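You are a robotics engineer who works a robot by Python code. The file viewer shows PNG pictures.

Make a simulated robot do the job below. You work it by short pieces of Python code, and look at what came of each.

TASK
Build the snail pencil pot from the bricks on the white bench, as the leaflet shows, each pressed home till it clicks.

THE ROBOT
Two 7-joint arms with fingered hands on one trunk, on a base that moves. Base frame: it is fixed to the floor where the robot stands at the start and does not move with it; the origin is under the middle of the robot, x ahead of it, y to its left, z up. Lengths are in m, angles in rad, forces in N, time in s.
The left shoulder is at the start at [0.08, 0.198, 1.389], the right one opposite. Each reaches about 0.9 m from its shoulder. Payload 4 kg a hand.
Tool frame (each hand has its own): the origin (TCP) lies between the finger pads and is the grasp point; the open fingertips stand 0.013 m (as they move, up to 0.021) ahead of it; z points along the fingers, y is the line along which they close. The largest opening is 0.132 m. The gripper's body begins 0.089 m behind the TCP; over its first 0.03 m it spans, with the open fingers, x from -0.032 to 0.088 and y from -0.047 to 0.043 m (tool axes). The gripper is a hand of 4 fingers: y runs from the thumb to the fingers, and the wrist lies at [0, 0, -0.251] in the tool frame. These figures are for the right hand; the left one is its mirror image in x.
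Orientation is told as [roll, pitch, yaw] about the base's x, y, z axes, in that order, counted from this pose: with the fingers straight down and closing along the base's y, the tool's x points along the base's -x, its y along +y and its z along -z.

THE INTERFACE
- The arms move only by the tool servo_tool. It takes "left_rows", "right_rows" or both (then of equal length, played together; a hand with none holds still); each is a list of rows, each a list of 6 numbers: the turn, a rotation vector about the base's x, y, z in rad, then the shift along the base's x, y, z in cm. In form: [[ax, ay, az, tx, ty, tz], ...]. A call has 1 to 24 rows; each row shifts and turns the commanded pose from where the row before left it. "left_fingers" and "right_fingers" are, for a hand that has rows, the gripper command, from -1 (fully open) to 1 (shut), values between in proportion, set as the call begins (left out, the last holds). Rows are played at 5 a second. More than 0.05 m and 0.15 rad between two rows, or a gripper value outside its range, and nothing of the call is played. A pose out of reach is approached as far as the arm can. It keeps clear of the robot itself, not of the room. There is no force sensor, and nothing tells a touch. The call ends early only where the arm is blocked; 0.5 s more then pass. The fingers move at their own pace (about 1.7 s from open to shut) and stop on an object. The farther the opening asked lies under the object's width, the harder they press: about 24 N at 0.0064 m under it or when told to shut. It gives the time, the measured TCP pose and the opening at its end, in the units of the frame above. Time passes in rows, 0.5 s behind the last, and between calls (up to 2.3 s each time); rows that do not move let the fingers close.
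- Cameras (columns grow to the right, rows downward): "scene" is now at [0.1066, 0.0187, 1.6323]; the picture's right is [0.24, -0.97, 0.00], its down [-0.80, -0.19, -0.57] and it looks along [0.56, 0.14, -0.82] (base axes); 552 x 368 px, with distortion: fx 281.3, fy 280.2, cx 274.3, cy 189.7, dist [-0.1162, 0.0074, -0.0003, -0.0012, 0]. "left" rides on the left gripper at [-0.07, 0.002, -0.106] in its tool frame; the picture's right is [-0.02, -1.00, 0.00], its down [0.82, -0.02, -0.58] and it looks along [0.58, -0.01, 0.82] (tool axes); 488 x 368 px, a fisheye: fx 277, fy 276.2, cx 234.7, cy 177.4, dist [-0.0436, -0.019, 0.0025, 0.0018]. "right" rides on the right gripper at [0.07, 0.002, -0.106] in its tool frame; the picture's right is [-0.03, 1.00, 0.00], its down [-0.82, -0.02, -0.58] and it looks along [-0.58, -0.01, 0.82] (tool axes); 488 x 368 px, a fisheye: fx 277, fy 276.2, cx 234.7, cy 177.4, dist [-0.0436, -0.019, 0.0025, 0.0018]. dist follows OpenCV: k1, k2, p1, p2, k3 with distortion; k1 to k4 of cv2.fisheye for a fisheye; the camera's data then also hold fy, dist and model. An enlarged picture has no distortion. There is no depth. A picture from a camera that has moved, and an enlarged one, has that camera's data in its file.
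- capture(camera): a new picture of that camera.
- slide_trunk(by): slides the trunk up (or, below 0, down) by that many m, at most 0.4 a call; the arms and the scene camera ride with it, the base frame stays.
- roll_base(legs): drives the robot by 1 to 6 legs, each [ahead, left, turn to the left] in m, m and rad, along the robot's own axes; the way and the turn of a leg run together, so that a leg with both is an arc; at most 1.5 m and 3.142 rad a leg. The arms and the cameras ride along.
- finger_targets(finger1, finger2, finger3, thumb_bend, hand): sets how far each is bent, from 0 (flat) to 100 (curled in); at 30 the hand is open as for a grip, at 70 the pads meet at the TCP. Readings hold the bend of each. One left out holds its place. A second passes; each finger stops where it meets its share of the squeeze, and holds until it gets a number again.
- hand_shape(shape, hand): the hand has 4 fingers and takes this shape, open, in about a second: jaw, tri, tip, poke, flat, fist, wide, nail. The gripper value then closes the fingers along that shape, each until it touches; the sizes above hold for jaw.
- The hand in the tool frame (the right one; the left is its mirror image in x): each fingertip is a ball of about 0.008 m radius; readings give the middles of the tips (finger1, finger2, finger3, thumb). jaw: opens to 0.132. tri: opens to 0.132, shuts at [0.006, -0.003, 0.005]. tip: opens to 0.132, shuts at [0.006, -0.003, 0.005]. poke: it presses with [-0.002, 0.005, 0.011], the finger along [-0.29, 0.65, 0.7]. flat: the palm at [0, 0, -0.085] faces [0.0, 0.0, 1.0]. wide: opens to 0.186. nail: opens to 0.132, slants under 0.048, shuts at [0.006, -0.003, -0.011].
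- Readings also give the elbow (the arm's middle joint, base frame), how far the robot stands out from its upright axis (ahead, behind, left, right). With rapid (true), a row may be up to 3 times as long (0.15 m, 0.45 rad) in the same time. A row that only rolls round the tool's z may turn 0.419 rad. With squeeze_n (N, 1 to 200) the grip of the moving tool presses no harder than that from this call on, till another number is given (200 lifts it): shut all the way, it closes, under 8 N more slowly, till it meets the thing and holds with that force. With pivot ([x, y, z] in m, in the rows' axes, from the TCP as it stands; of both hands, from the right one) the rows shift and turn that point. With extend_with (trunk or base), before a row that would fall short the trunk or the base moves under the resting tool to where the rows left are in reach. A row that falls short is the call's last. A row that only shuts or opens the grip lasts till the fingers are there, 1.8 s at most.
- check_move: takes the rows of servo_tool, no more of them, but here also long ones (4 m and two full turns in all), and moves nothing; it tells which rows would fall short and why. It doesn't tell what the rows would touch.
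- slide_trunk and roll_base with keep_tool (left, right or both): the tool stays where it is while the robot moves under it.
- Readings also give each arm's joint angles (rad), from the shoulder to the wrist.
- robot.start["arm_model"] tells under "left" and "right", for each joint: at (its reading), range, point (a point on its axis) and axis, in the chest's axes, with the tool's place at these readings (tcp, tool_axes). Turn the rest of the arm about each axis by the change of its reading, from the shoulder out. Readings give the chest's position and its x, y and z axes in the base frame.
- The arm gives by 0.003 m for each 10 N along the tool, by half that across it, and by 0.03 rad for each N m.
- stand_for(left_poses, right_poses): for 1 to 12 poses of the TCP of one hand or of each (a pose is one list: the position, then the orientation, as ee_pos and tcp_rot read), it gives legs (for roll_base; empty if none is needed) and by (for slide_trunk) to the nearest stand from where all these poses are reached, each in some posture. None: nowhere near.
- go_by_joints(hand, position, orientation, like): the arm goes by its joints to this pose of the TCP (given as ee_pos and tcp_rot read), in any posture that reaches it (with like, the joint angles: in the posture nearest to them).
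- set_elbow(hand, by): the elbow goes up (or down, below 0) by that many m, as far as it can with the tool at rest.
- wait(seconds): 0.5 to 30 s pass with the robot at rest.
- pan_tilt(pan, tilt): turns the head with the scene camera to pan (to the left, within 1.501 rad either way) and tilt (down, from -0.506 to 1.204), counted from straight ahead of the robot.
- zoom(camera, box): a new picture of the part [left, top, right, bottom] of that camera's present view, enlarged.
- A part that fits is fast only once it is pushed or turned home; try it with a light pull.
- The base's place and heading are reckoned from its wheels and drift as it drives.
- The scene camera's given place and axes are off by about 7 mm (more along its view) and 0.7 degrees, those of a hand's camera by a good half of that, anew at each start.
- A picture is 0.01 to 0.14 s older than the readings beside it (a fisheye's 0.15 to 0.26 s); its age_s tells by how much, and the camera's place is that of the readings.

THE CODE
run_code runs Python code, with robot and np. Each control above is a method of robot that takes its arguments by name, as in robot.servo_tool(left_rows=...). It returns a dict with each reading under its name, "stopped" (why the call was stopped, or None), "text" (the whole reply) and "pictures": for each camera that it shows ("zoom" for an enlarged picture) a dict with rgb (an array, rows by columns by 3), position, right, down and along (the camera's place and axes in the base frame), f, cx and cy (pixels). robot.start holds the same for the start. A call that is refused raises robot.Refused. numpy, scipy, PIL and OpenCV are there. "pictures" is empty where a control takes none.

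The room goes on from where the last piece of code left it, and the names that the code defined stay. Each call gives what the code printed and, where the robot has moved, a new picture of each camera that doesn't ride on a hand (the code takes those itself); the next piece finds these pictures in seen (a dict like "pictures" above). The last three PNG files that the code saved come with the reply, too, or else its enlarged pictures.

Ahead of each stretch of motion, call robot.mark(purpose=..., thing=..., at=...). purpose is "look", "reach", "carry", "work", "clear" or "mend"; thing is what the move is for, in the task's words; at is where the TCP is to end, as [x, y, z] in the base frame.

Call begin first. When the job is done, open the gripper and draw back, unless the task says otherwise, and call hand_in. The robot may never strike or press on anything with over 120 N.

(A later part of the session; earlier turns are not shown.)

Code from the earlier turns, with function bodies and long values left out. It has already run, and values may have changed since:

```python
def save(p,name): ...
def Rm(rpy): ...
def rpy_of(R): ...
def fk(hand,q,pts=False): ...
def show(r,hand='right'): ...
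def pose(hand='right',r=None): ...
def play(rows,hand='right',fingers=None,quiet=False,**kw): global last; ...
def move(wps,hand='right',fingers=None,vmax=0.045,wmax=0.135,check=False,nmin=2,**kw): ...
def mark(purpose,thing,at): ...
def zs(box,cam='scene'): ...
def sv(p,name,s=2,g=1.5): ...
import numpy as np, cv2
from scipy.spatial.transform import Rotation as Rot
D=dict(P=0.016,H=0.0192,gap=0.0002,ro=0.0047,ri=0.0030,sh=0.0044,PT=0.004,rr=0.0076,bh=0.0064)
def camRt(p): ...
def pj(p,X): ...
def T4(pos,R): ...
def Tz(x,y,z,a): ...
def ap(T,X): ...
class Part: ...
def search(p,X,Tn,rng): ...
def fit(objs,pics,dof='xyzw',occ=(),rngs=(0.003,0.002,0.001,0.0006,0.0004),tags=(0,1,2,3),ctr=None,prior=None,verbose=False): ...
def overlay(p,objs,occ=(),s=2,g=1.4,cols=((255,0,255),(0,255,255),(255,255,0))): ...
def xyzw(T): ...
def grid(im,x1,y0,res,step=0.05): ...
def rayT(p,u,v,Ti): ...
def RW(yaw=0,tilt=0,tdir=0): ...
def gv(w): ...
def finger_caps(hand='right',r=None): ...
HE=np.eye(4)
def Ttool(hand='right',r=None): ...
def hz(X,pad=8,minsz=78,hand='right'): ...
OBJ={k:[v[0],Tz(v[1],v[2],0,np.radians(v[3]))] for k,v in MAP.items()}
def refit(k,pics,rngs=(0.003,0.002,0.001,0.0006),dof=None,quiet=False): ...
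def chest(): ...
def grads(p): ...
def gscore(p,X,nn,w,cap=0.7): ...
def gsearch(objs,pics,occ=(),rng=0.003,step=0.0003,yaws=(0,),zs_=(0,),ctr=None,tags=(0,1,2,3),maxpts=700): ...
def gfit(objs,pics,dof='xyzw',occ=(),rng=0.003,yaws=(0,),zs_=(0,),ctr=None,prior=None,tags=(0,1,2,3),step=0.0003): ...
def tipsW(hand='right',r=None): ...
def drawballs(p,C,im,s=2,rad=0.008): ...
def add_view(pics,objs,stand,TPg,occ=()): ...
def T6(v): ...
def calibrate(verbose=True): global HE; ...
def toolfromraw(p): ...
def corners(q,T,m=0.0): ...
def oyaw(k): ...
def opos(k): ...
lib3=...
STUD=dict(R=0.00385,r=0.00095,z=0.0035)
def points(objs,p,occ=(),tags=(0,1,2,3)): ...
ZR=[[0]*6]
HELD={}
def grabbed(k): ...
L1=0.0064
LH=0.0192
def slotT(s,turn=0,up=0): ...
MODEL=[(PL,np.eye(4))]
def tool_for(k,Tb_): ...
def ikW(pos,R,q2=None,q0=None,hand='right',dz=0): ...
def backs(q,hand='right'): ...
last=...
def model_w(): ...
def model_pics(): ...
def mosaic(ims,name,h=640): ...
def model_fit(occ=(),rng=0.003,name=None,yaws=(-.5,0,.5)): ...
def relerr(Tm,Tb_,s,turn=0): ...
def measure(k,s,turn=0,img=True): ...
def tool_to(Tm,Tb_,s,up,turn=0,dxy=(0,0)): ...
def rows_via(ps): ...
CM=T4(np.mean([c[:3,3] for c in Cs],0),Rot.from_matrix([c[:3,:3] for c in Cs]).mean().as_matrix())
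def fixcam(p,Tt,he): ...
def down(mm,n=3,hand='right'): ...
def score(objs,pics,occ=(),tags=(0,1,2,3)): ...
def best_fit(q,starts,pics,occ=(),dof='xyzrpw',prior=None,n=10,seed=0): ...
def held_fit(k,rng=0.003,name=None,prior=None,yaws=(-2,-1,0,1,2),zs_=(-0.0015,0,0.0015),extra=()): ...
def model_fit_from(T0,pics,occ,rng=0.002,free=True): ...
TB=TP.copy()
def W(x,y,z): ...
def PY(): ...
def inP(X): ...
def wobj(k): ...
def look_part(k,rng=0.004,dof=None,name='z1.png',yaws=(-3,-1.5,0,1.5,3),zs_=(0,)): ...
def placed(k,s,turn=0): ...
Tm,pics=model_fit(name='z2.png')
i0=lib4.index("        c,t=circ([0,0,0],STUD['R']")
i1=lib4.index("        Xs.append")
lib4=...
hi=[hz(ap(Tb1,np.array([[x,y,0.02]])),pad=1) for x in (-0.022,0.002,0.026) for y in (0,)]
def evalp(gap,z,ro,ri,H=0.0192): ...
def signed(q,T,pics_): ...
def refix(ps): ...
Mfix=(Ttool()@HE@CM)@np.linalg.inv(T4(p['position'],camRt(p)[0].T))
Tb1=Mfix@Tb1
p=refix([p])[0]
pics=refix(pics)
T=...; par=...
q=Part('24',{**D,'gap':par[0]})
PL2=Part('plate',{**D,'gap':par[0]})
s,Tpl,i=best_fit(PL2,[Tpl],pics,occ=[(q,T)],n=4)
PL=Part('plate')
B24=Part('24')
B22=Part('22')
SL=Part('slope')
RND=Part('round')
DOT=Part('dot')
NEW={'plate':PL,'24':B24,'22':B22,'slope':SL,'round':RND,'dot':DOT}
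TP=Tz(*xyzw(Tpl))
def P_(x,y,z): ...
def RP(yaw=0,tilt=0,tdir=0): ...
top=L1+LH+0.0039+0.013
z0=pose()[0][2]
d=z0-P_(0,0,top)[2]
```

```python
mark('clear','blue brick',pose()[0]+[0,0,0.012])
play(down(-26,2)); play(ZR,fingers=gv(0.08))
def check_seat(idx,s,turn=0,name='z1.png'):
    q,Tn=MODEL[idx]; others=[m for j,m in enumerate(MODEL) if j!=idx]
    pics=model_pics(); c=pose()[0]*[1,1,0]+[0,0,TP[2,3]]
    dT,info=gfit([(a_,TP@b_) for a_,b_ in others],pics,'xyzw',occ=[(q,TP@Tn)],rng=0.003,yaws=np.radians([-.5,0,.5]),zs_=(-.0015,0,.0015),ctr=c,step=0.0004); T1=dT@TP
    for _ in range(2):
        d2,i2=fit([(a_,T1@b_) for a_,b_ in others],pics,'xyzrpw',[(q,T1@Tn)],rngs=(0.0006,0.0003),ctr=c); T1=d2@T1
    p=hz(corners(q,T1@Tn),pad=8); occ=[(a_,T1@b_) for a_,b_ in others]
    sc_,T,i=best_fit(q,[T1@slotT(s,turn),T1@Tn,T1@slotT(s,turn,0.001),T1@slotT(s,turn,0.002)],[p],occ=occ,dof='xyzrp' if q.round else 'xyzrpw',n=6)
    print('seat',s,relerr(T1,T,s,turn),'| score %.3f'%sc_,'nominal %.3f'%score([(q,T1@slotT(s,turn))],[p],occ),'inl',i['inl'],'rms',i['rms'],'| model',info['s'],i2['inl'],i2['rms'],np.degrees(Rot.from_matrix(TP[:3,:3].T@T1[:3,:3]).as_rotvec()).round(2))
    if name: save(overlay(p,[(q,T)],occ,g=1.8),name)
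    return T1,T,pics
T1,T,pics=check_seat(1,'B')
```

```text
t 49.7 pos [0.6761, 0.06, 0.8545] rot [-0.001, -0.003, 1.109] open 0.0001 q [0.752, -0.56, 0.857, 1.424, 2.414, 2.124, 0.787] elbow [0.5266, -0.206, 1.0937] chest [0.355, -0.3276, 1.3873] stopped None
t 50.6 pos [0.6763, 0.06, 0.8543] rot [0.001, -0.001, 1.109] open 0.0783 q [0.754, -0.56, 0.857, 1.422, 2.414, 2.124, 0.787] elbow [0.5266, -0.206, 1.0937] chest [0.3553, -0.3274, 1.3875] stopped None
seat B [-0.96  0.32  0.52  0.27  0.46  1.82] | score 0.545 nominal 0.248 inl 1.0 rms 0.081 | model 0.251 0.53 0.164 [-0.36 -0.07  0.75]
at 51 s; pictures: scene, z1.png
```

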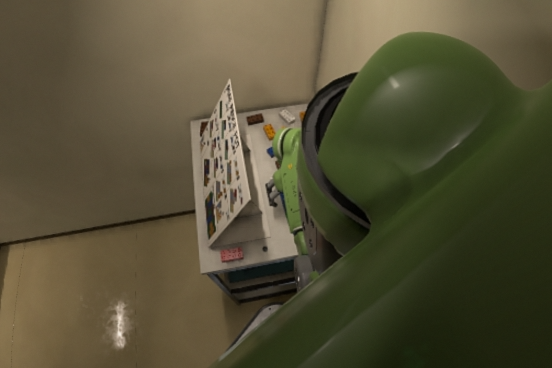

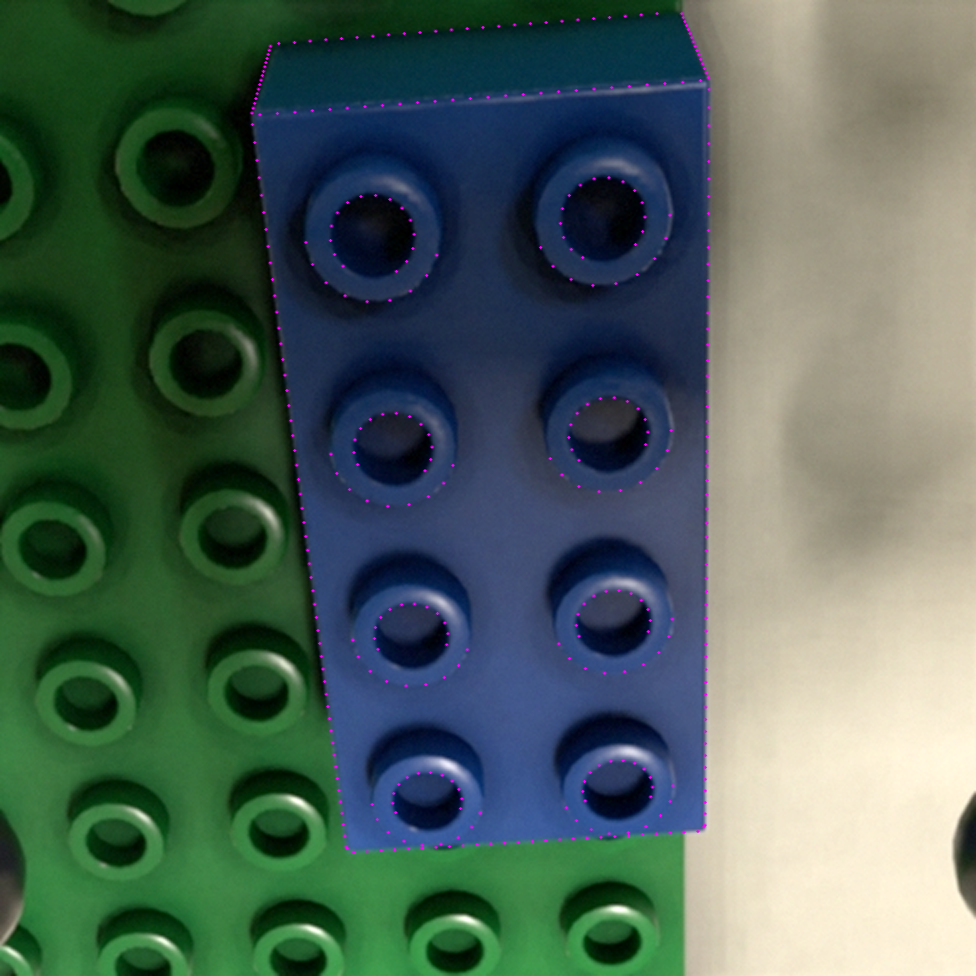

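```python
def fit_group(items,T0s,pics,occf,c,rng=0.003):
    """items in the plate frame; tries the guesses, widening till the score is good"""
    best=(-1,None,None)
    for T0,yaws,r_,zz in [(T,(-.5,0,.5),rng,(-.0015,0,.0015)) for T in T0s]+[(T0s[0],np.arange(-4,4.1,0.8),0.006,(-.001,.001))]:
        g=[(a_,T0@b_) for a_,b_ in items]; d0,s=gsearch(g,pics,occf(T0),r_,0.0004 if r_<0.005 else 0.0006,np.radians(yaws),zz,c,maxpts=300); T1=d0@T0
        for rr in [(0.001,0.0006),(0.0005,0.0003),(0.0003,0.0003)]:
            d2,i2=fit([(a_,T1@b_) for a_,b_ in items],pics,'xyzrpw',occf(T1),rngs=rr,ctr=c); T1=d2@T1
        s=score([(a_,T1@b_) for a_,b_ in items],pics,occf(T1))
        if s>best[0]: best=(s,T1,i2)
        if s>0.47 and i2['inl']>0.9: break
    return best
def model_fit(occ=(),rng=0.003,name=None,guess=()):
    pics=model_pics(); c=pose()[0]*[1,1,0]+[0,0,TP[2,3]]
    s,Tm,i2=fit_group(MODEL,[TP,*guess],pics,lambda T:occ,c,rng)
    print('model s %.3f'%s,'n',i2['n'],'inl',i2['inl'],'rms',i2['rms'],'moved',(ap(np.linalg.inv(TP),Tm[None,:3,3])[0]*1000).round(2),np.degrees(Rot.from_matrix(TP[:3,:3].T@Tm[:3,:3]).as_rotvec()).round(2))
    if name: mosaic([overlay(p,[(q,Tm@T) for q,T in MODEL],occ,g=1.6) for p in pics],name)
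    return Tm,pics
def check_seat(idx,s,turn=0,name='z1.png',guess=(),keep=True):
    global TP
    q,Tn=MODEL[idx]; others=[m for j,m in enumerate(MODEL) if j!=idx%len(MODEL)]
    pics=model_pics(); c=pose()[0]*[1,1,0]+[0,0,TP[2,3]]
    sm,T1,i2=fit_group(others,[*guess,TP],pics,lambda T:[(q,T@Tn)],c)
    p=hz(corners(q,T1@Tn),pad=8); occ=[(a_,T1@b_) for a_,b_ in others]
    sc_,T,i=best_fit(q,[T1@slotT(s,turn),T1@Tn,T1@slotT(s,turn,0.001),T1@slotT(s,turn,0.002)],[p],occ=occ,dof='xyzrp' if q.round else 'xyzrpw',n=6)
    print('seat',s,relerr(T1,T,s,turn),'| score %.3f'%sc_,'nominal %.3f'%score([(q,T1@slotT(s,turn))],[p],occ),'inl',i['inl'],'rms',i['rms'],'| model %.3f'%sm,i2['inl'],i2['rms'],(ap(np.linalg.inv(TP),T1[None,:3,3])[0]*1000).round(2),np.degrees(Rot.from_matrix(TP[:3,:3].T@T1[:3,:3]).as_rotvec()).round(2))
    if name: save(overlay(p,[(q,T)],occ,g=1.8),name)
    if keep and sm>0.42: z=TP[2,3]; TP=Tz(*xyzw(T1)); TP[2,3]=0.5*(z+TP[2,3])
    return T1,T,pics
T1,T,pics=check_seat(1,'B',guess=[T@np.linalg.inv(slotT('B'))]); print(xyzw(np.linalg.inv(TB)@TP))
mosaic([overlay(p,[(PL,T1)],[(B24,T)],g=1.6) for p in pics],'z2.png')
```

```text
seat B [-0.05 -0.12 -0.06 -0.28  0.1   0.05] | score 0.561 nominal 0.558 inl 0.99 rms 0.078 | model 0.512 0.88 0.119 [1.14 2.17 0.17] [0.14 0.3  2.52]
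[ 0.0383 -0.006   0.0001  0.0467]
at 51 s; pictures: z1.png, z2.png
```

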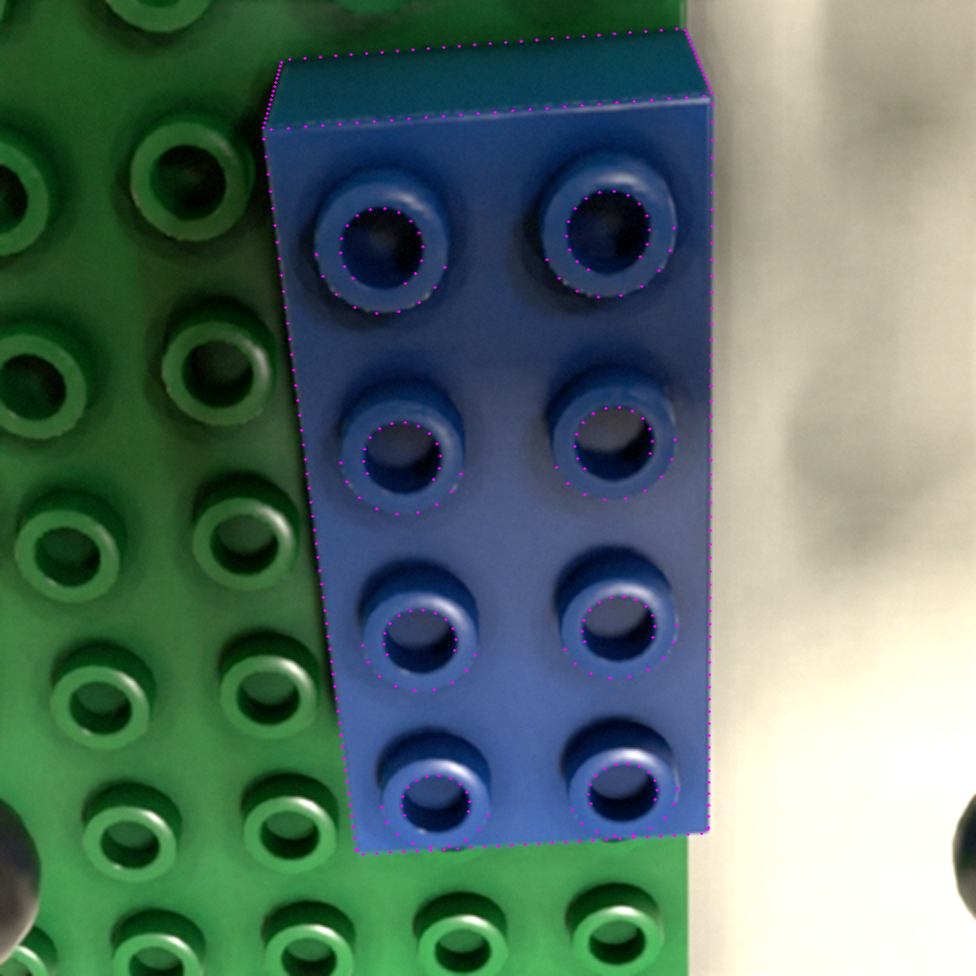

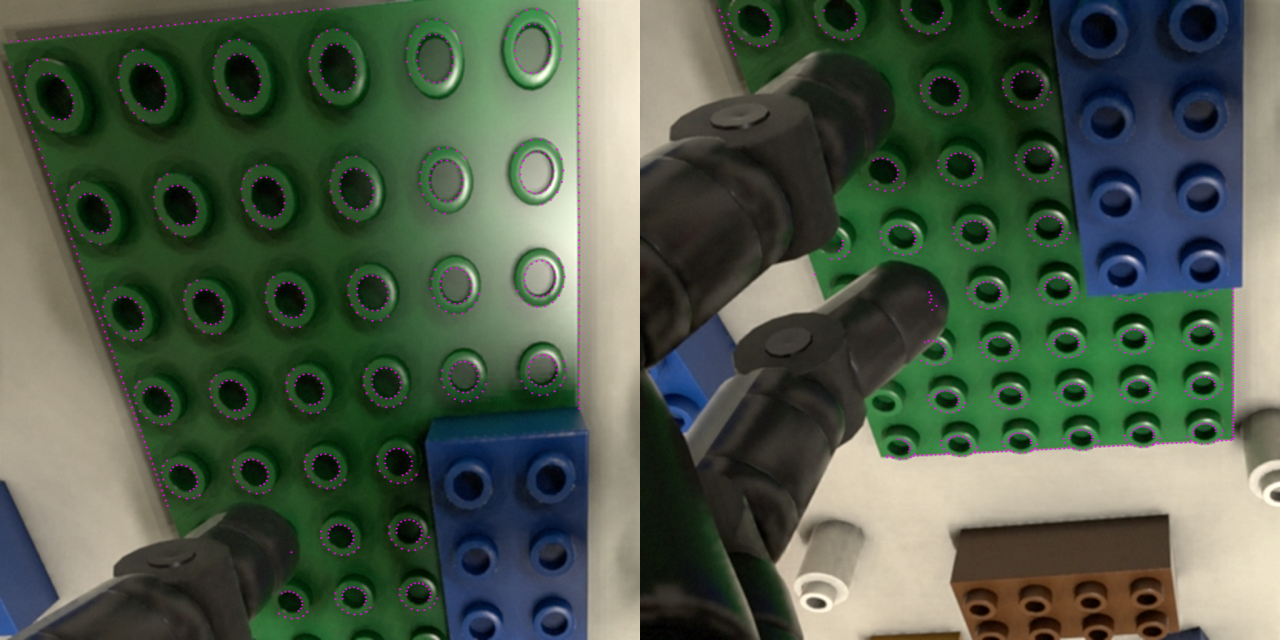

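```python
MODEL[1]=(B24,slotT('B'))
print(add_view(pics,MODEL,2,T1))
p=look_part('round2',rng=0.006,name='z1.png')
print('plate corner',inP(P_(0.0958,0.0478,0)))
tg=W(0.20,0.03,0.115)
rows=move([(W(0.07,0.027,0.085),RW(0)),(tg,RW(2*np.pi/180,0.15))],check=True)
mark('reach','brown brick',tg); play(rows)
last=robot.hand_shape(shape='tip',hand='right'); print(last['right_fingertips'],last['right_bend'],last['right_opening'])
sv(robot.capture(camera='right')['pictures']['right'],'r.png',2,1.5)
```

```text
{'n': 2247, 'inl': 0.92, 'rms': 0.121, 'd': array([ 0.03, -0.02, -0.07,  0.07,  0.01,  0.03]), 'sd': array([0.05, 0.04, 0.1 , 0.07, 0.12, 0.04]), 's': 0.524}
round2 s 0.427 inl 0.95 moved [-2.6   3.14  0.    0.    0.    0.  ] [0.1337 0.0567 0.     0.    ]
  free [-0.19 -0.7   0.66  0.    0.    0.  ]
plate corner [0.1318 0.0463 0.0001]
5 every row is in reach
right fingertips at the last pose, as now bent (base frame): [[0.695, 0.214, 0.907], [0.709, 0.247, 0.911], [0.795, 0.208, 0.913], [0.78, 0.175, 0.907]]
t 52.2 pos [0.7429, 0.2106, 0.9139] rot [-0.008, -0.148, 1.151] open 0.0802 q [0.719, -0.075, 0.787, 1.124, 2.442, 2.077, 0.806] elbow [0.5845, -0.0952, 1.1199] chest [0.3558, -0.3272, 1.3881] stopped None
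[[0.0187, 0.0738, 0.0052], [-0.0179, 0.0743, 0.0052], [-0.0188, -0.0739, 0.0051], [0.0182, -0.0734, 0.006]] [30.0, 30.0, 30.0, 31.0] 0.1295
at 53 s; pictures: scene, z1.png, r.png
```

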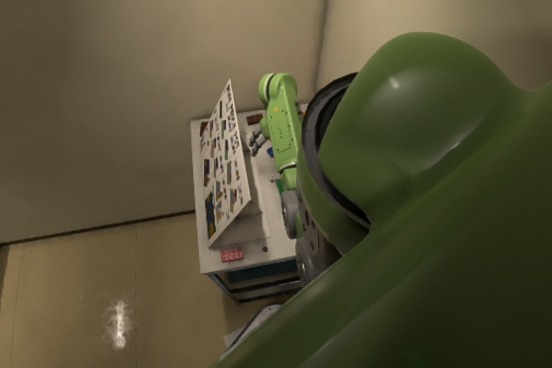

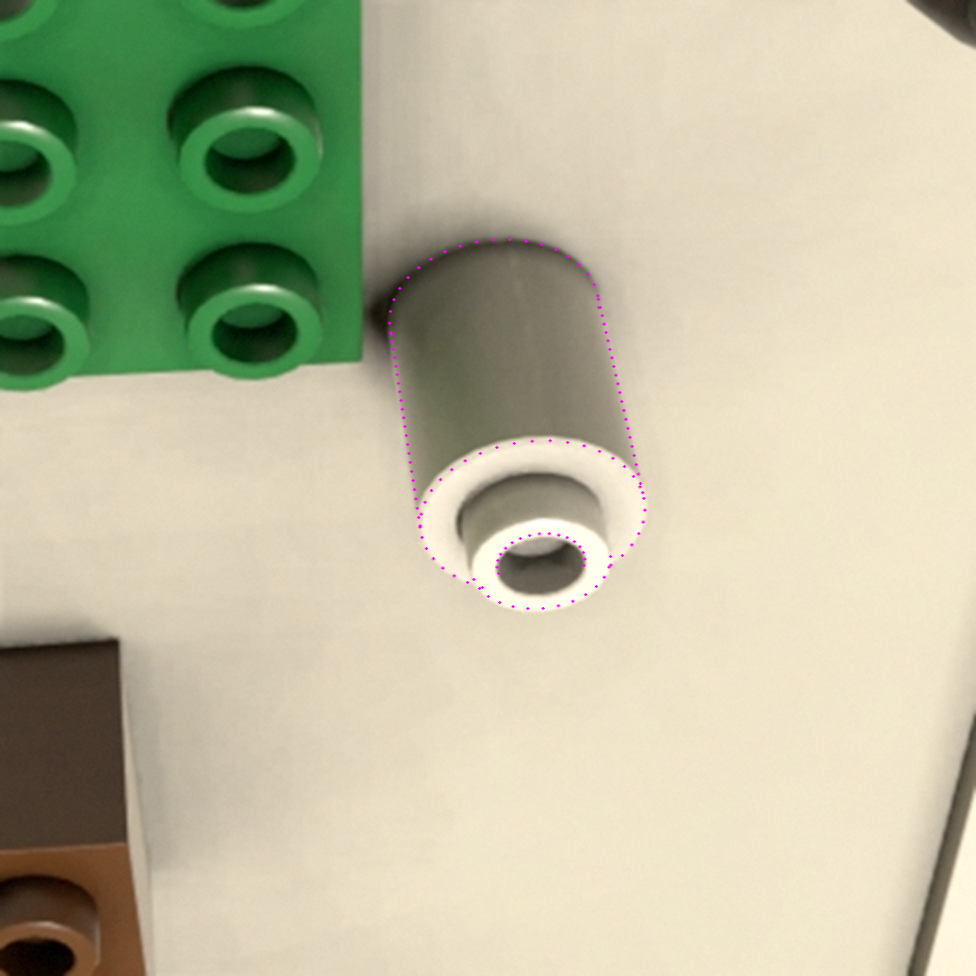

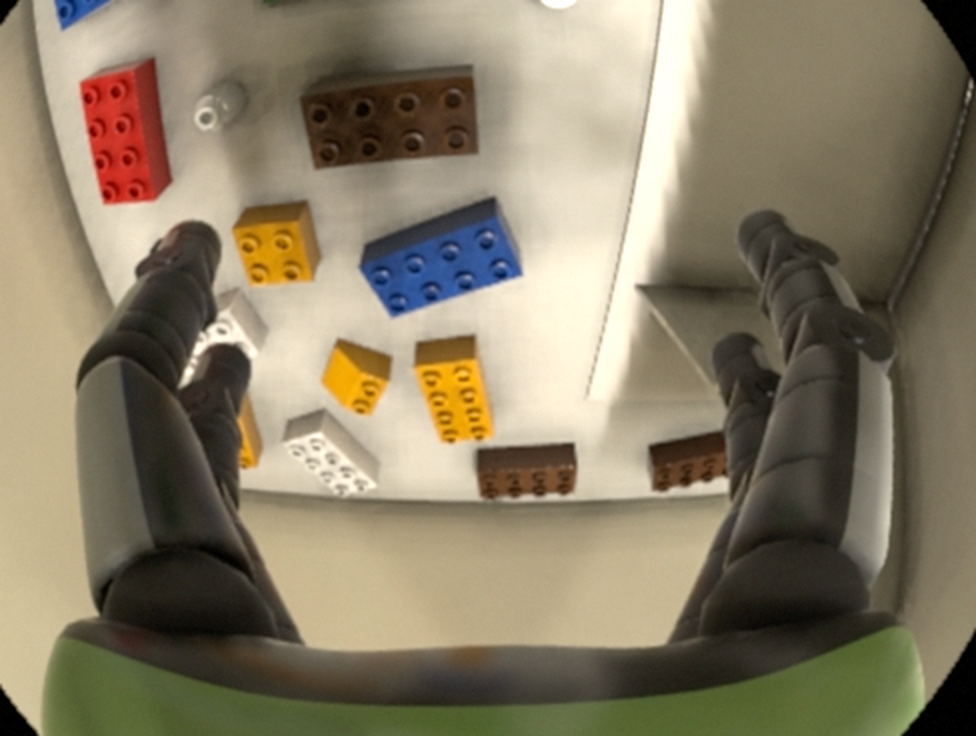

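```python
play(ZR,fingers=gv(0.082)); print(last['right_fingertips'],last['right_bend'],last['right_opening'])
OBJ['brown4']=[B24,Tz(0.415,0.185,0,np.radians(92))]
pf=hz(np.array([W(0.3,0.24,0),W(0.45,0.24,0),W(0.45,-0.12,0.02),W(0.3,-0.12,0.0)]))
save(overlay(pf,[wobj(k) for k in OBJ],g=1.5),'z2.png')
for k in ['brown1','blue4','o22','slope','orange1','white2','brown2','round1','red1']: look_part(k,rng=0.007,name=None,yaws=np.arange(-6,7,2))
save(overlay(pf,[wobj(k) for k in OBJ],g=1.5),'z1.png')
```

```text
t 55.7 pos [0.7445, 0.2097, 0.9139] rot [-0.008, -0.148, 1.151] open 0.0822 q [0.717, -0.073, 0.787, 1.124, 2.44, 2.077, 0.808] elbow [0.5844, -0.0954, 1.1161] chest [0.3564, -0.3265, 1.3888] stopped None
[[0.0181, 0.0487, 0.005], [-0.0176, 0.0495, 0.0057], [-0.0181, -0.0489, 0.0052], [0.0187, -0.049, 0.0049]] [45.0, 45.0, 45.0, 45.0] 0.0822
brown1 s 0.541 inl 0.92 moved [-2.96 -2.22  0.    0.    0.   -0.02] [ 0.1863 -0.0042  0.     94.9105]
  free [-0.07 -0.02  0.06 -0.04  0.19  0.03]
blue4 s 0.55 inl 0.96 moved [-2.89 -2.59  0.    0.    0.    0.09] [  0.2535   0.0137   0.     113.3551]
  free [ 0.02 -0.08 -0.24 -0.46  0.12 -0.01]
o22 s 0.489 inl 0.96 moved [-3.81 -2.32  0.    0.    0.   -0.09] [ 0.2442 -0.0598  0.      3.1119]
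  free [ 0.31  0.19 -0.46 -0.25  0.1   0.08]
slope s 0.51 inl 0.92 moved [-3.84 -3.2   0.    0.    0.   -1.26] [ 0.3309 -0.0349  0.     64.8108]
  free [ 0.73  0.79 -0.95  0.28 -0.57 -0.06]
orange1 s 0.546 inl 0.94 moved [-2.12 -4.23  0.    0.    0.    2.17] [ 0.3405  0.0205  0.     11.0578]
  free [ 0.19  1.1  -0.92  0.71  0.52  0.19]
white2 s 0.51 inl 0.85 moved [-3.65 -2.85  0.    0.    0.   -0.25] [ 0.4025 -0.0594  0.     25.999 ]
  free [ 0.39  0.37 -0.26 -0.27 -0.26 -0.27]
brown2 s 0.549 inl 0.66 moved [-1.34 -3.75  0.    0.    0.   -3.68] [ 0.4161  0.0652  0.     95.8087]
  free [ 0.27  1.12 -0.7   0.13 -0.04 -0.05]
round1 s 0.386 inl 0.76 moved [-3.18 -2.26  0.    0.    0.    0.  ] [ 0.1756 -0.0749  0.      0.    ]
  free [-2.99  0.05  5.01  0.    0.    0.  ]
red1 s 0.559 inl 0.77 moved [-4.79 -1.63  0.    0.    0.   -0.74] [ 0.1794 -0.1254  0.     -3.7408]
  free [ 0.3  -0.16 -0.35 -0.3  -0.08 -0.13]
at 56 s; pictures: scene, z2.png, z1.png
```

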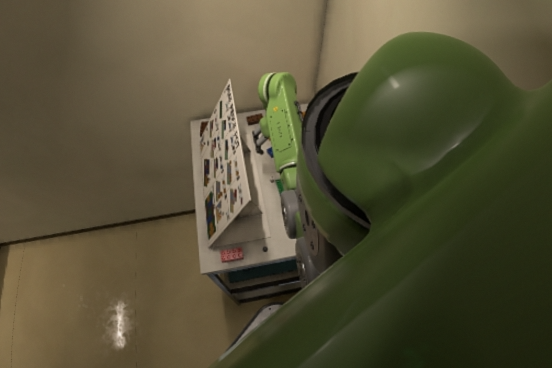

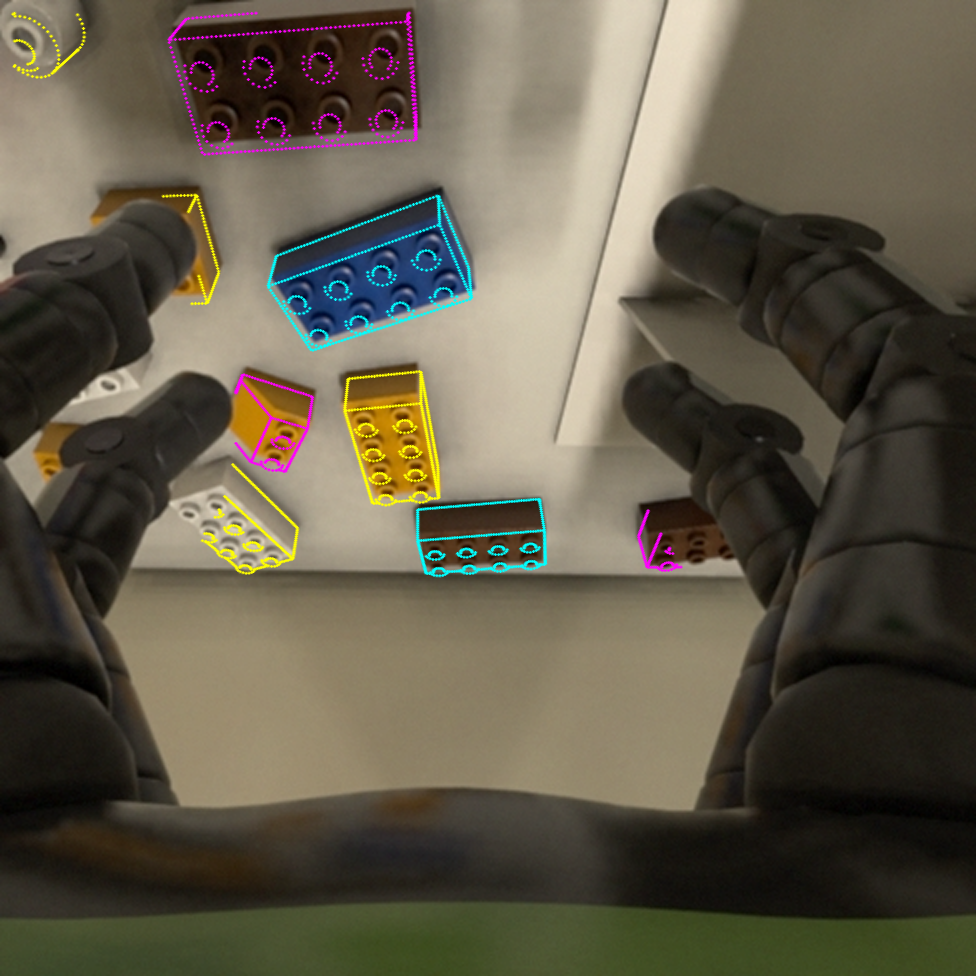

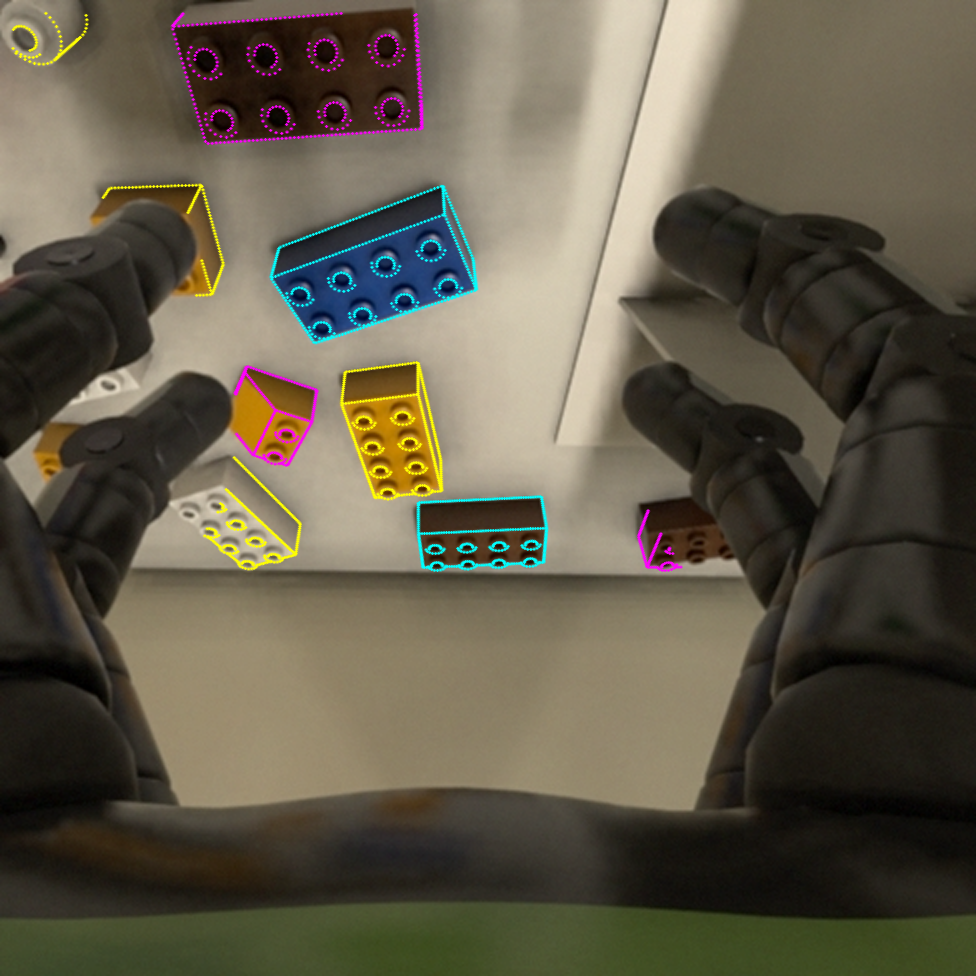

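```python
for k in ['blue2','blue3','white1','orange2','dot2']: OBJ[k][1][:2,3]+=[-0.0035,0.002]
PIN=np.array([0.018,0,0.005])
def pinch_tcp(pt_,R): return pt_-R@PIN
o=opos('brown2'); yw=oyaw('brown2')-np.pi/2; Rg=RW(yw,np.radians(22),yw)
hv=pinch_tcp(W(o[0],o[1],0.047),Rg); print(inP(hv),inP(hv-Rg[:,2]*0.251))
mark('reach','brown brick',hv)
last=robot.slide_trunk(by=-0.125,keep_tool='right'); show(last)
wps=[(W(0.30,0.037,0.095),RW(yw,np.radians(19),yw)),(hv+[0,0,0.012],Rg),(hv,Rg)]
rows=move(wps,check=True)
ch,Rc=chest(); q,e1,e2=ikW(pinch_tcp(W(o[0],o[1],0.0165),Rg),Rg); print(q,e1,[inP(ch+Rc@x).round(3) for x in fk('right',q,True)[2][1:6]])
```

```text
[0.4309 0.0667 0.0584] [0.3373 0.0572 0.2911]
t 59.7 pos [0.7445, 0.2114, 0.9158] rot [-0.008, -0.148, 1.151] open 0.0822 q [0.717, -0.082, 0.902, 1.157, 2.299, 2.307, 0.668] elbow [0.5916, -0.0871, 1.0794] chest [0.3554, -0.3267, 1.3332] stopped None
9 every row is in reach
right fingertips at the last pose, as now bent (base frame): [[0.761, 0.436, 0.846], [0.773, 0.467, 0.86], [0.864, 0.433, 0.86], [0.852, 0.401, 0.846]]
[ 0.6569  1.0916 -0.2104  0.4352  2.8623  1.0733  1.2183] 0.013577204708259242 [array([-0.266,  0.038,  0.534]), array([-0.117,  0.044,  0.457]), array([0.035, 0.05 , 0.378]), array([0.121, 0.054, 0.318]), array([0.321, 0.061, 0.266])]
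at 60 s; pictures: scene
```

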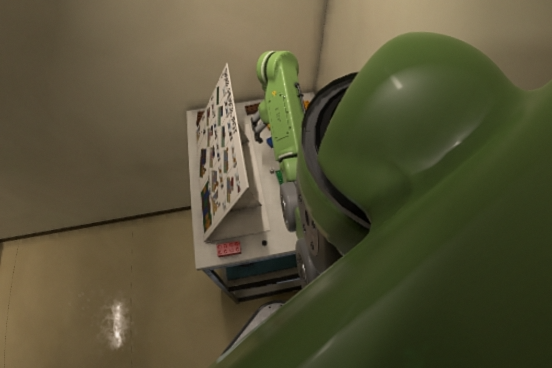

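```python
print([l for l in last['text'].split('\n') if 'short' in l or 'stop' in l])
z=zs([200,40,330,260]); sv(z,'z1.png',2,1.5)
ch,Rc=chest(); P=fk('right',np.array(last['right_joint angles']),True)[2]
for x in P[2:6]: print(inP(ch+Rc@x),pj(z,ch+Rc@x)*2,'mm/px',500*((ch+Rc@x-z['position'])@z['along'])/z['f'])
for X in [(-0.075,0.14,0.282),(0.33,0.14,0.286),(-0.073,0.285,0.003),(0.255,0.108,0.003),(0.005,0.108,0.003)]: print(X,pj(z,W(*X))*2)
for tl in (16,18,20):
  for dz in (-0.08,-0.10,-0.12):
    Rg=RW(yw,np.radians(tl),yw); q,e1,e2=ikW(pinch_tcp(W(o[0],o[1],0.0165),Rg),Rg,dz=dz); print(tl,dz,q,round(e1,4),round(e2,4),inP(ch+[0,0,dz]+Rc@fk('right',q,True)[2][3]).round(3))
```

```text
[]
[-0.2798  0.0387  0.3668] [783.0686 770.585 ] mm/px 0.43698755694542163
[-0.1325  0.0356  0.2785] [684.3432 563.6397] mm/px 0.5991910548284113
[-0.0286  0.0334  0.2839] [647.5129 418.8704] mm/px 0.649546051147894
[0.1621 0.0294 0.3659] [594.0714 120.0738] mm/px 0.6736188328491709
(-0.075, 0.14, 0.282) [496.5796 509.6458]
(0.33, 0.14, 0.286) [419.9094  90.9217]
(-0.073, 0.285, 0.003) [356.3758 697.7561]
(0.255, 0.108, 0.003) [499.2738 370.8305]
(0.005, 0.108, 0.003) [541.7113 580.4048]
16 -0.08 [ 0.6619  1.2787 -0.2091  0.33    2.7966  1.3061  1.132 ] 0.0066 0.0126 [0.059 0.05  0.357]
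16 -0.1 [ 0.6619  1.3065 -0.2056  0.3312  2.779   1.3555  1.1154] 0.0028 0.0053 [0.062 0.05  0.346]
16 -0.12 [ 0.6619  1.2476 -0.1091  0.3698  2.7413  1.4575  1.0798] 0.0001 0.0003 [0.061 0.05  0.323]
18 -0.08 [ 0.6629  1.2629 -0.1972  0.3348  2.8097  1.2774  1.1395] 0.0011 0.0021 [0.058 0.049 0.353]
18 -0.1 [ 0.6629  1.1258 -0.0227  0.4148  2.756   1.4257  1.0899] 0.0001 0.0001 [0.052 0.049 0.318]
18 -0.12 [0.6629 1.069  0.0654 0.4598 2.7188 1.5226 1.055 ] 0.0 0.0001 [0.049 0.049 0.295]
20 -0.08 [0.6638 1.0494 0.0136 0.4404 2.7816 1.3642 1.1097] 0.0001 0.0001 [0.044 0.048 0.32 ]
20 -0.1 [0.6638 0.9949 0.0972 0.4871 2.746  1.4593 1.077 ] 0.0 0.0001 [0.04  0.048 0.297]
20 -0.12 [0.6638 0.9653 0.1565 0.52   2.7149 1.539  1.048 ] 0.0 0.0 [0.039 0.048 0.278]
at 60 s; pictures: z1.png
```

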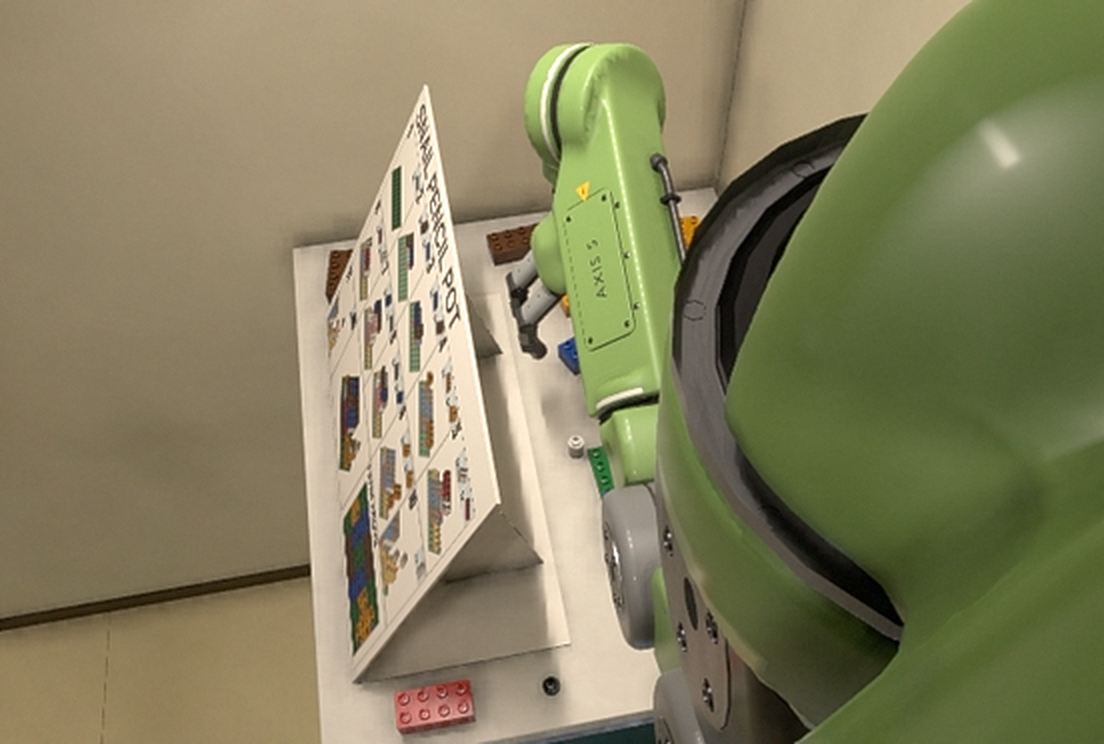

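```python
Rg=RW(yw,np.radians(19),yw); hv=pinch_tcp(W(o[0],o[1],0.047),Rg); up=np.array([0,0,0.105])
wps=[(W(0.35,0.04,0.15),RW(yw,np.radians(17),yw)),(hv+up,Rg)]
rows=move(wps,check=True)
mark('reach','brown brick',hv); play(rows)
if not last['stopped']:
    last=robot.slide_trunk(by=-0.105); show(last); last=robot.wait(seconds=0.5); print(inP(pose()[0]),inP(hv))
    p=look_part('brown2',rng=0.004)
    sv(zs([200,40,330,260]),'z2.png',2,1.5)
```

```text
7 every row is in reach
right fingertips at the last pose, as now bent (base frame): [[0.761, 0.436, 0.951], [0.773, 0.468, 0.963], [0.865, 0.433, 0.963], [0.852, 0.401, 0.951]]
t 62.0 pos [0.8112, 0.4335, 0.9605] rot [0.001, -0.331, 1.21] open 0.0822 q [0.665, 0.965, 0.199, 0.515, 2.69, 1.607, 1.023] elbow [0.6571, 0.0716, 1.1995] chest [0.356, -0.3265, 1.3334] stopped None
t 63.8 pos [0.8124, 0.4337, 0.8563] rot [0.001, -0.332, 1.211] open 0.0822 q [0.663, 0.967, 0.185, 0.525, 2.69, 1.604, 1.025] elbow [0.6551, 0.0713, 1.0991] chest [0.3556, -0.3262, 1.2296] stopped None
[0.4307 0.0673 0.0572] [0.4315 0.0668 0.0576]
brown2 s 0.547 inl 0.99 moved [ 1.69  2.1   0.    0.    0.   -0.16] [ 0.4188  0.0647  0.     95.6526]
  free [ 0.03  0.08 -0.07  0.18 -0.09  0.04]
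at 64 s; pictures: scene, z1.png, z2.png
```

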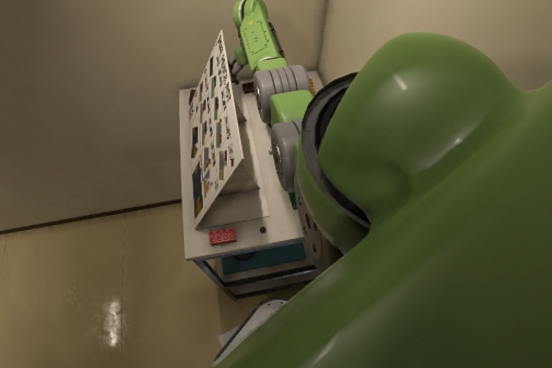

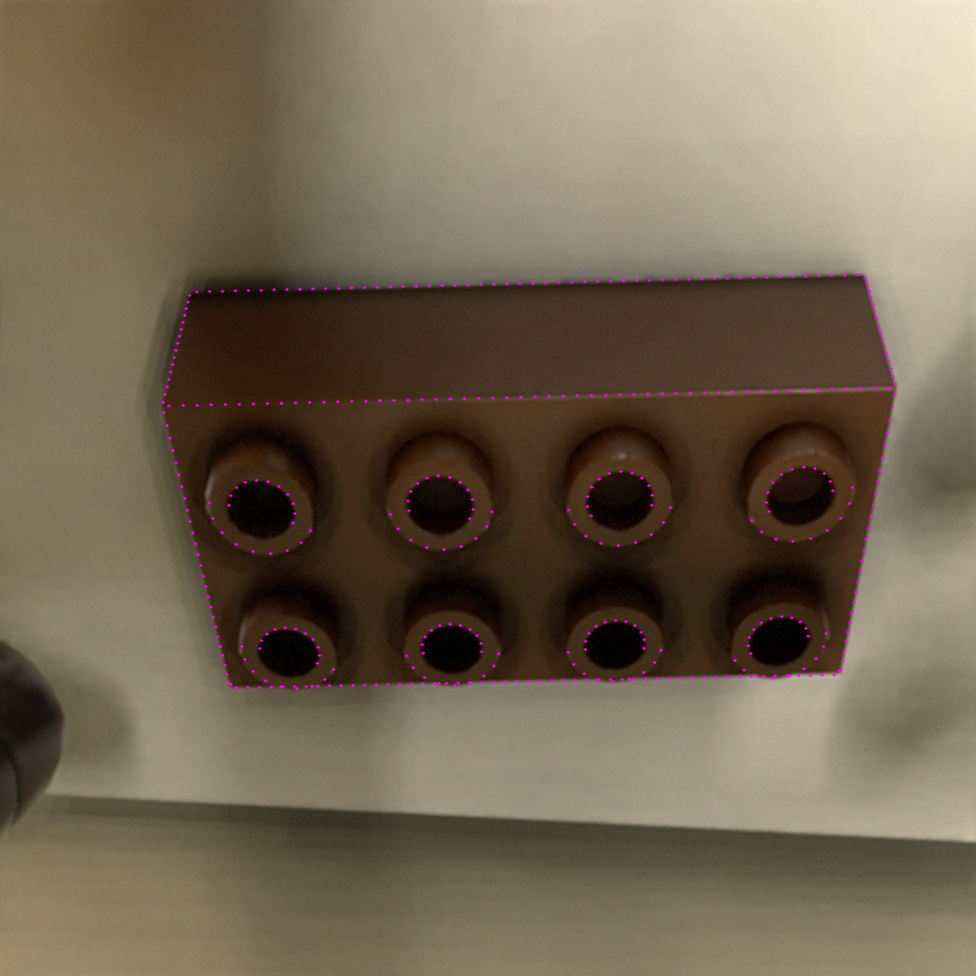

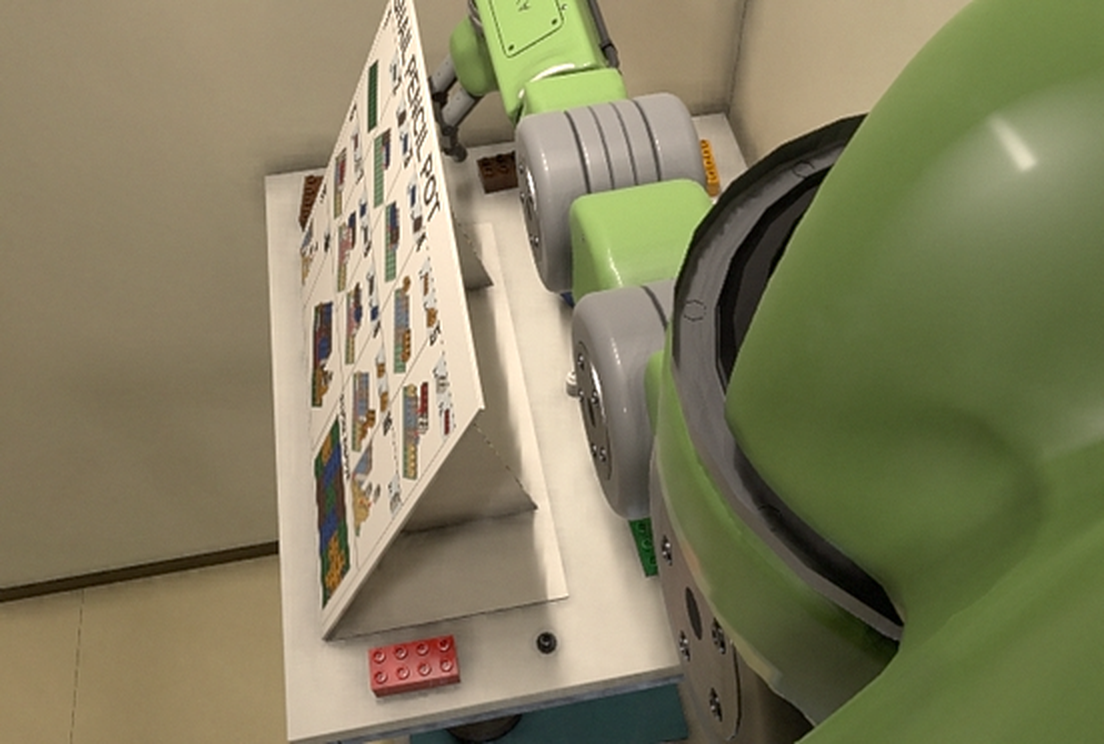

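```python
look_part('brown4',rng=0.008,name='z2.png',yaws=np.arange(-10,11,2))
o=opos('brown2'); yw=oyaw('brown2')-np.pi/2; Rg=RW(yw,np.radians(19),yw); g=pinch_tcp(W(o[0],o[1],0.0155),Rg)
rows=move([(g,Rg)],vmax=0.014,check=True)
mark('reach','brown brick',g); play(rows)
if not last['stopped']:
    last=robot.finger_targets(finger1=62,thumb_bend=62,hand='right'); show(last); print(last['right_fingertips'],last['right_bend'])
    grabbed('brown2'); p,T=held_fit('brown2',name='z1.png')
```

```text
brown4 s 0.356 inl 0.55 moved [ 1.65 -6.41  0.    0.    0.   10.38] [  0.41     0.1807   0.     102.3915]
  free [-0.26  0.27 -0.3   0.06  0.21  0.05]
4 every row is in reach
right fingertips at the last pose, as now bent (base frame): [[0.764, 0.439, 0.815], [0.776, 0.47, 0.827], [0.867, 0.436, 0.827], [0.855, 0.403, 0.814]]
t 65.6 pos [0.8145, 0.4355, 0.8264] rot [0.003, -0.33, 1.209] open 0.0822 q [0.667, 1.054, 0.054, 0.449, 2.751, 1.454, 1.079] elbow [0.6614, 0.0812, 1.1072] chest [0.3557, -0.3258, 1.2295] stopped None
t 66.7 pos [0.8144, 0.437, 0.8243] rot [0.003, -0.33, 1.209] open 0.0584 q [0.667, 1.065, 0.045, 0.442, 2.754, 1.447, 1.08] elbow [0.6595, 0.0816, 1.1063] chest [0.3556, -0.326, 1.2295] stopped None
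[[0.0184, 0.0541, 0.0049], [-0.0176, 0.0495, 0.0057], [-0.0181, -0.0489, 0.0052], [0.0191, -0.0191, 0.0048]] [42.0, 45.0, 45.0, 63.0]
held brown2 s 0.384 inl 0.96 rms 0.098 | in tool mm [23.66 -2.39 19.35] tilt 1.02
at 67 s; pictures: scene, z2.png, z1.png
```

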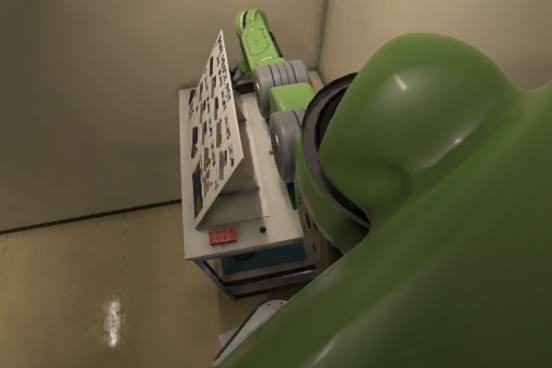

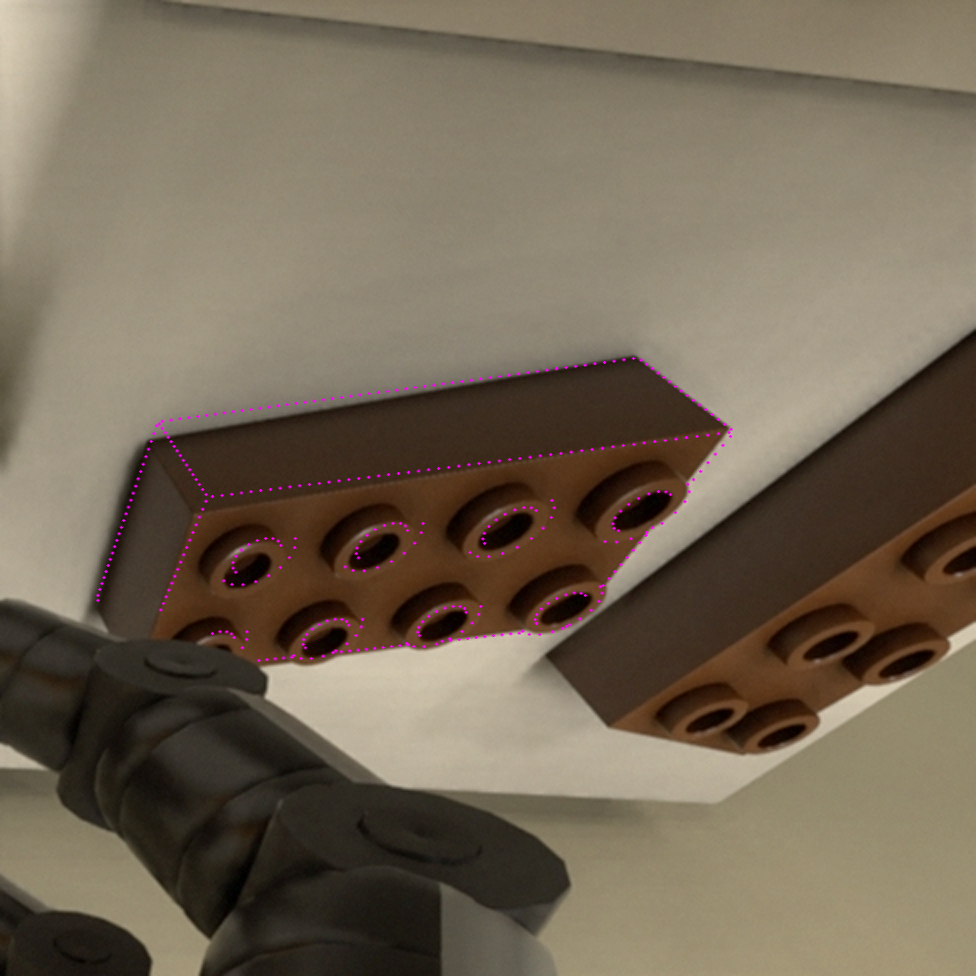

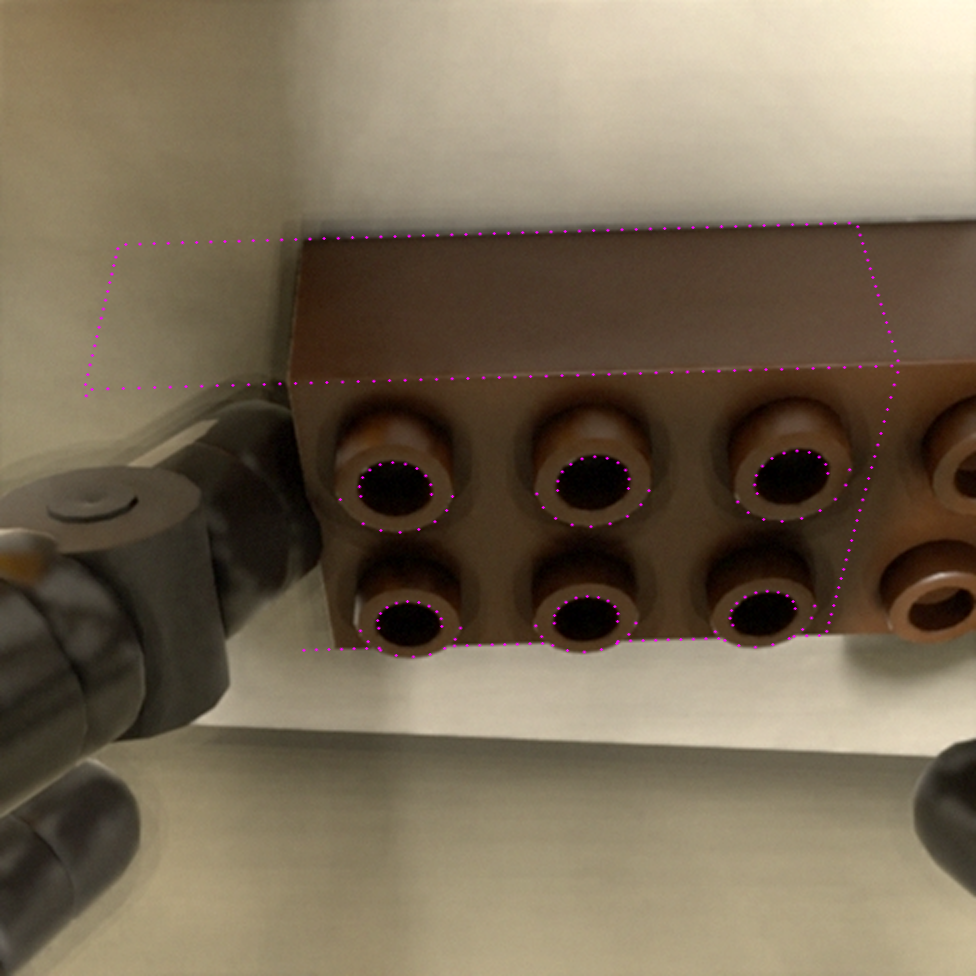

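```python
HELD['brown2']=T4([0,0.016,0],np.eye(3))@HELD['brown2']; p,T=held_fit('brown2',name='z1.png'); print(inP(T[:3,3]))
OBJ['brown4'][1]=Tz(0.411,0.180,0,np.radians(99)); look_part('brown4',rng=0.004,name='z2.png',yaws=np.arange(-6,7,1.5))
for turn in (0,180):
    hp,hR=tool_for('brown2',TP@slotT('A',turn,0.010)); print(turn,inP(hp),inP(hp-hR[:,2]*0.251),np.degrees(rpy_of(hR)[2]-PY()))
```

```text
held brown2 s 0.509 inl 0.97 rms 0.101 | in tool mm [23.67 13.61 19.56] tilt 1.07
[ 0.4176  0.079  -0.0009]
brown4 s 0.487 inl 0.51 moved [-0.3  -0.34  0.    0.    0.    5.91] [  0.4106   0.1801   0.     104.9141]
  free [-2.35  3.1  -2.17  0.87  0.92  1.05]
0 [ 0.0061 -0.0054  0.0427] [-0.0782 -0.0136  0.279 ] 2.6498777717867936
180 [-0.0268  0.021   0.0427] [0.0574 0.0291 0.279 ] -177.35012222821322
at 67 s; pictures: z1.png, z2.png
```

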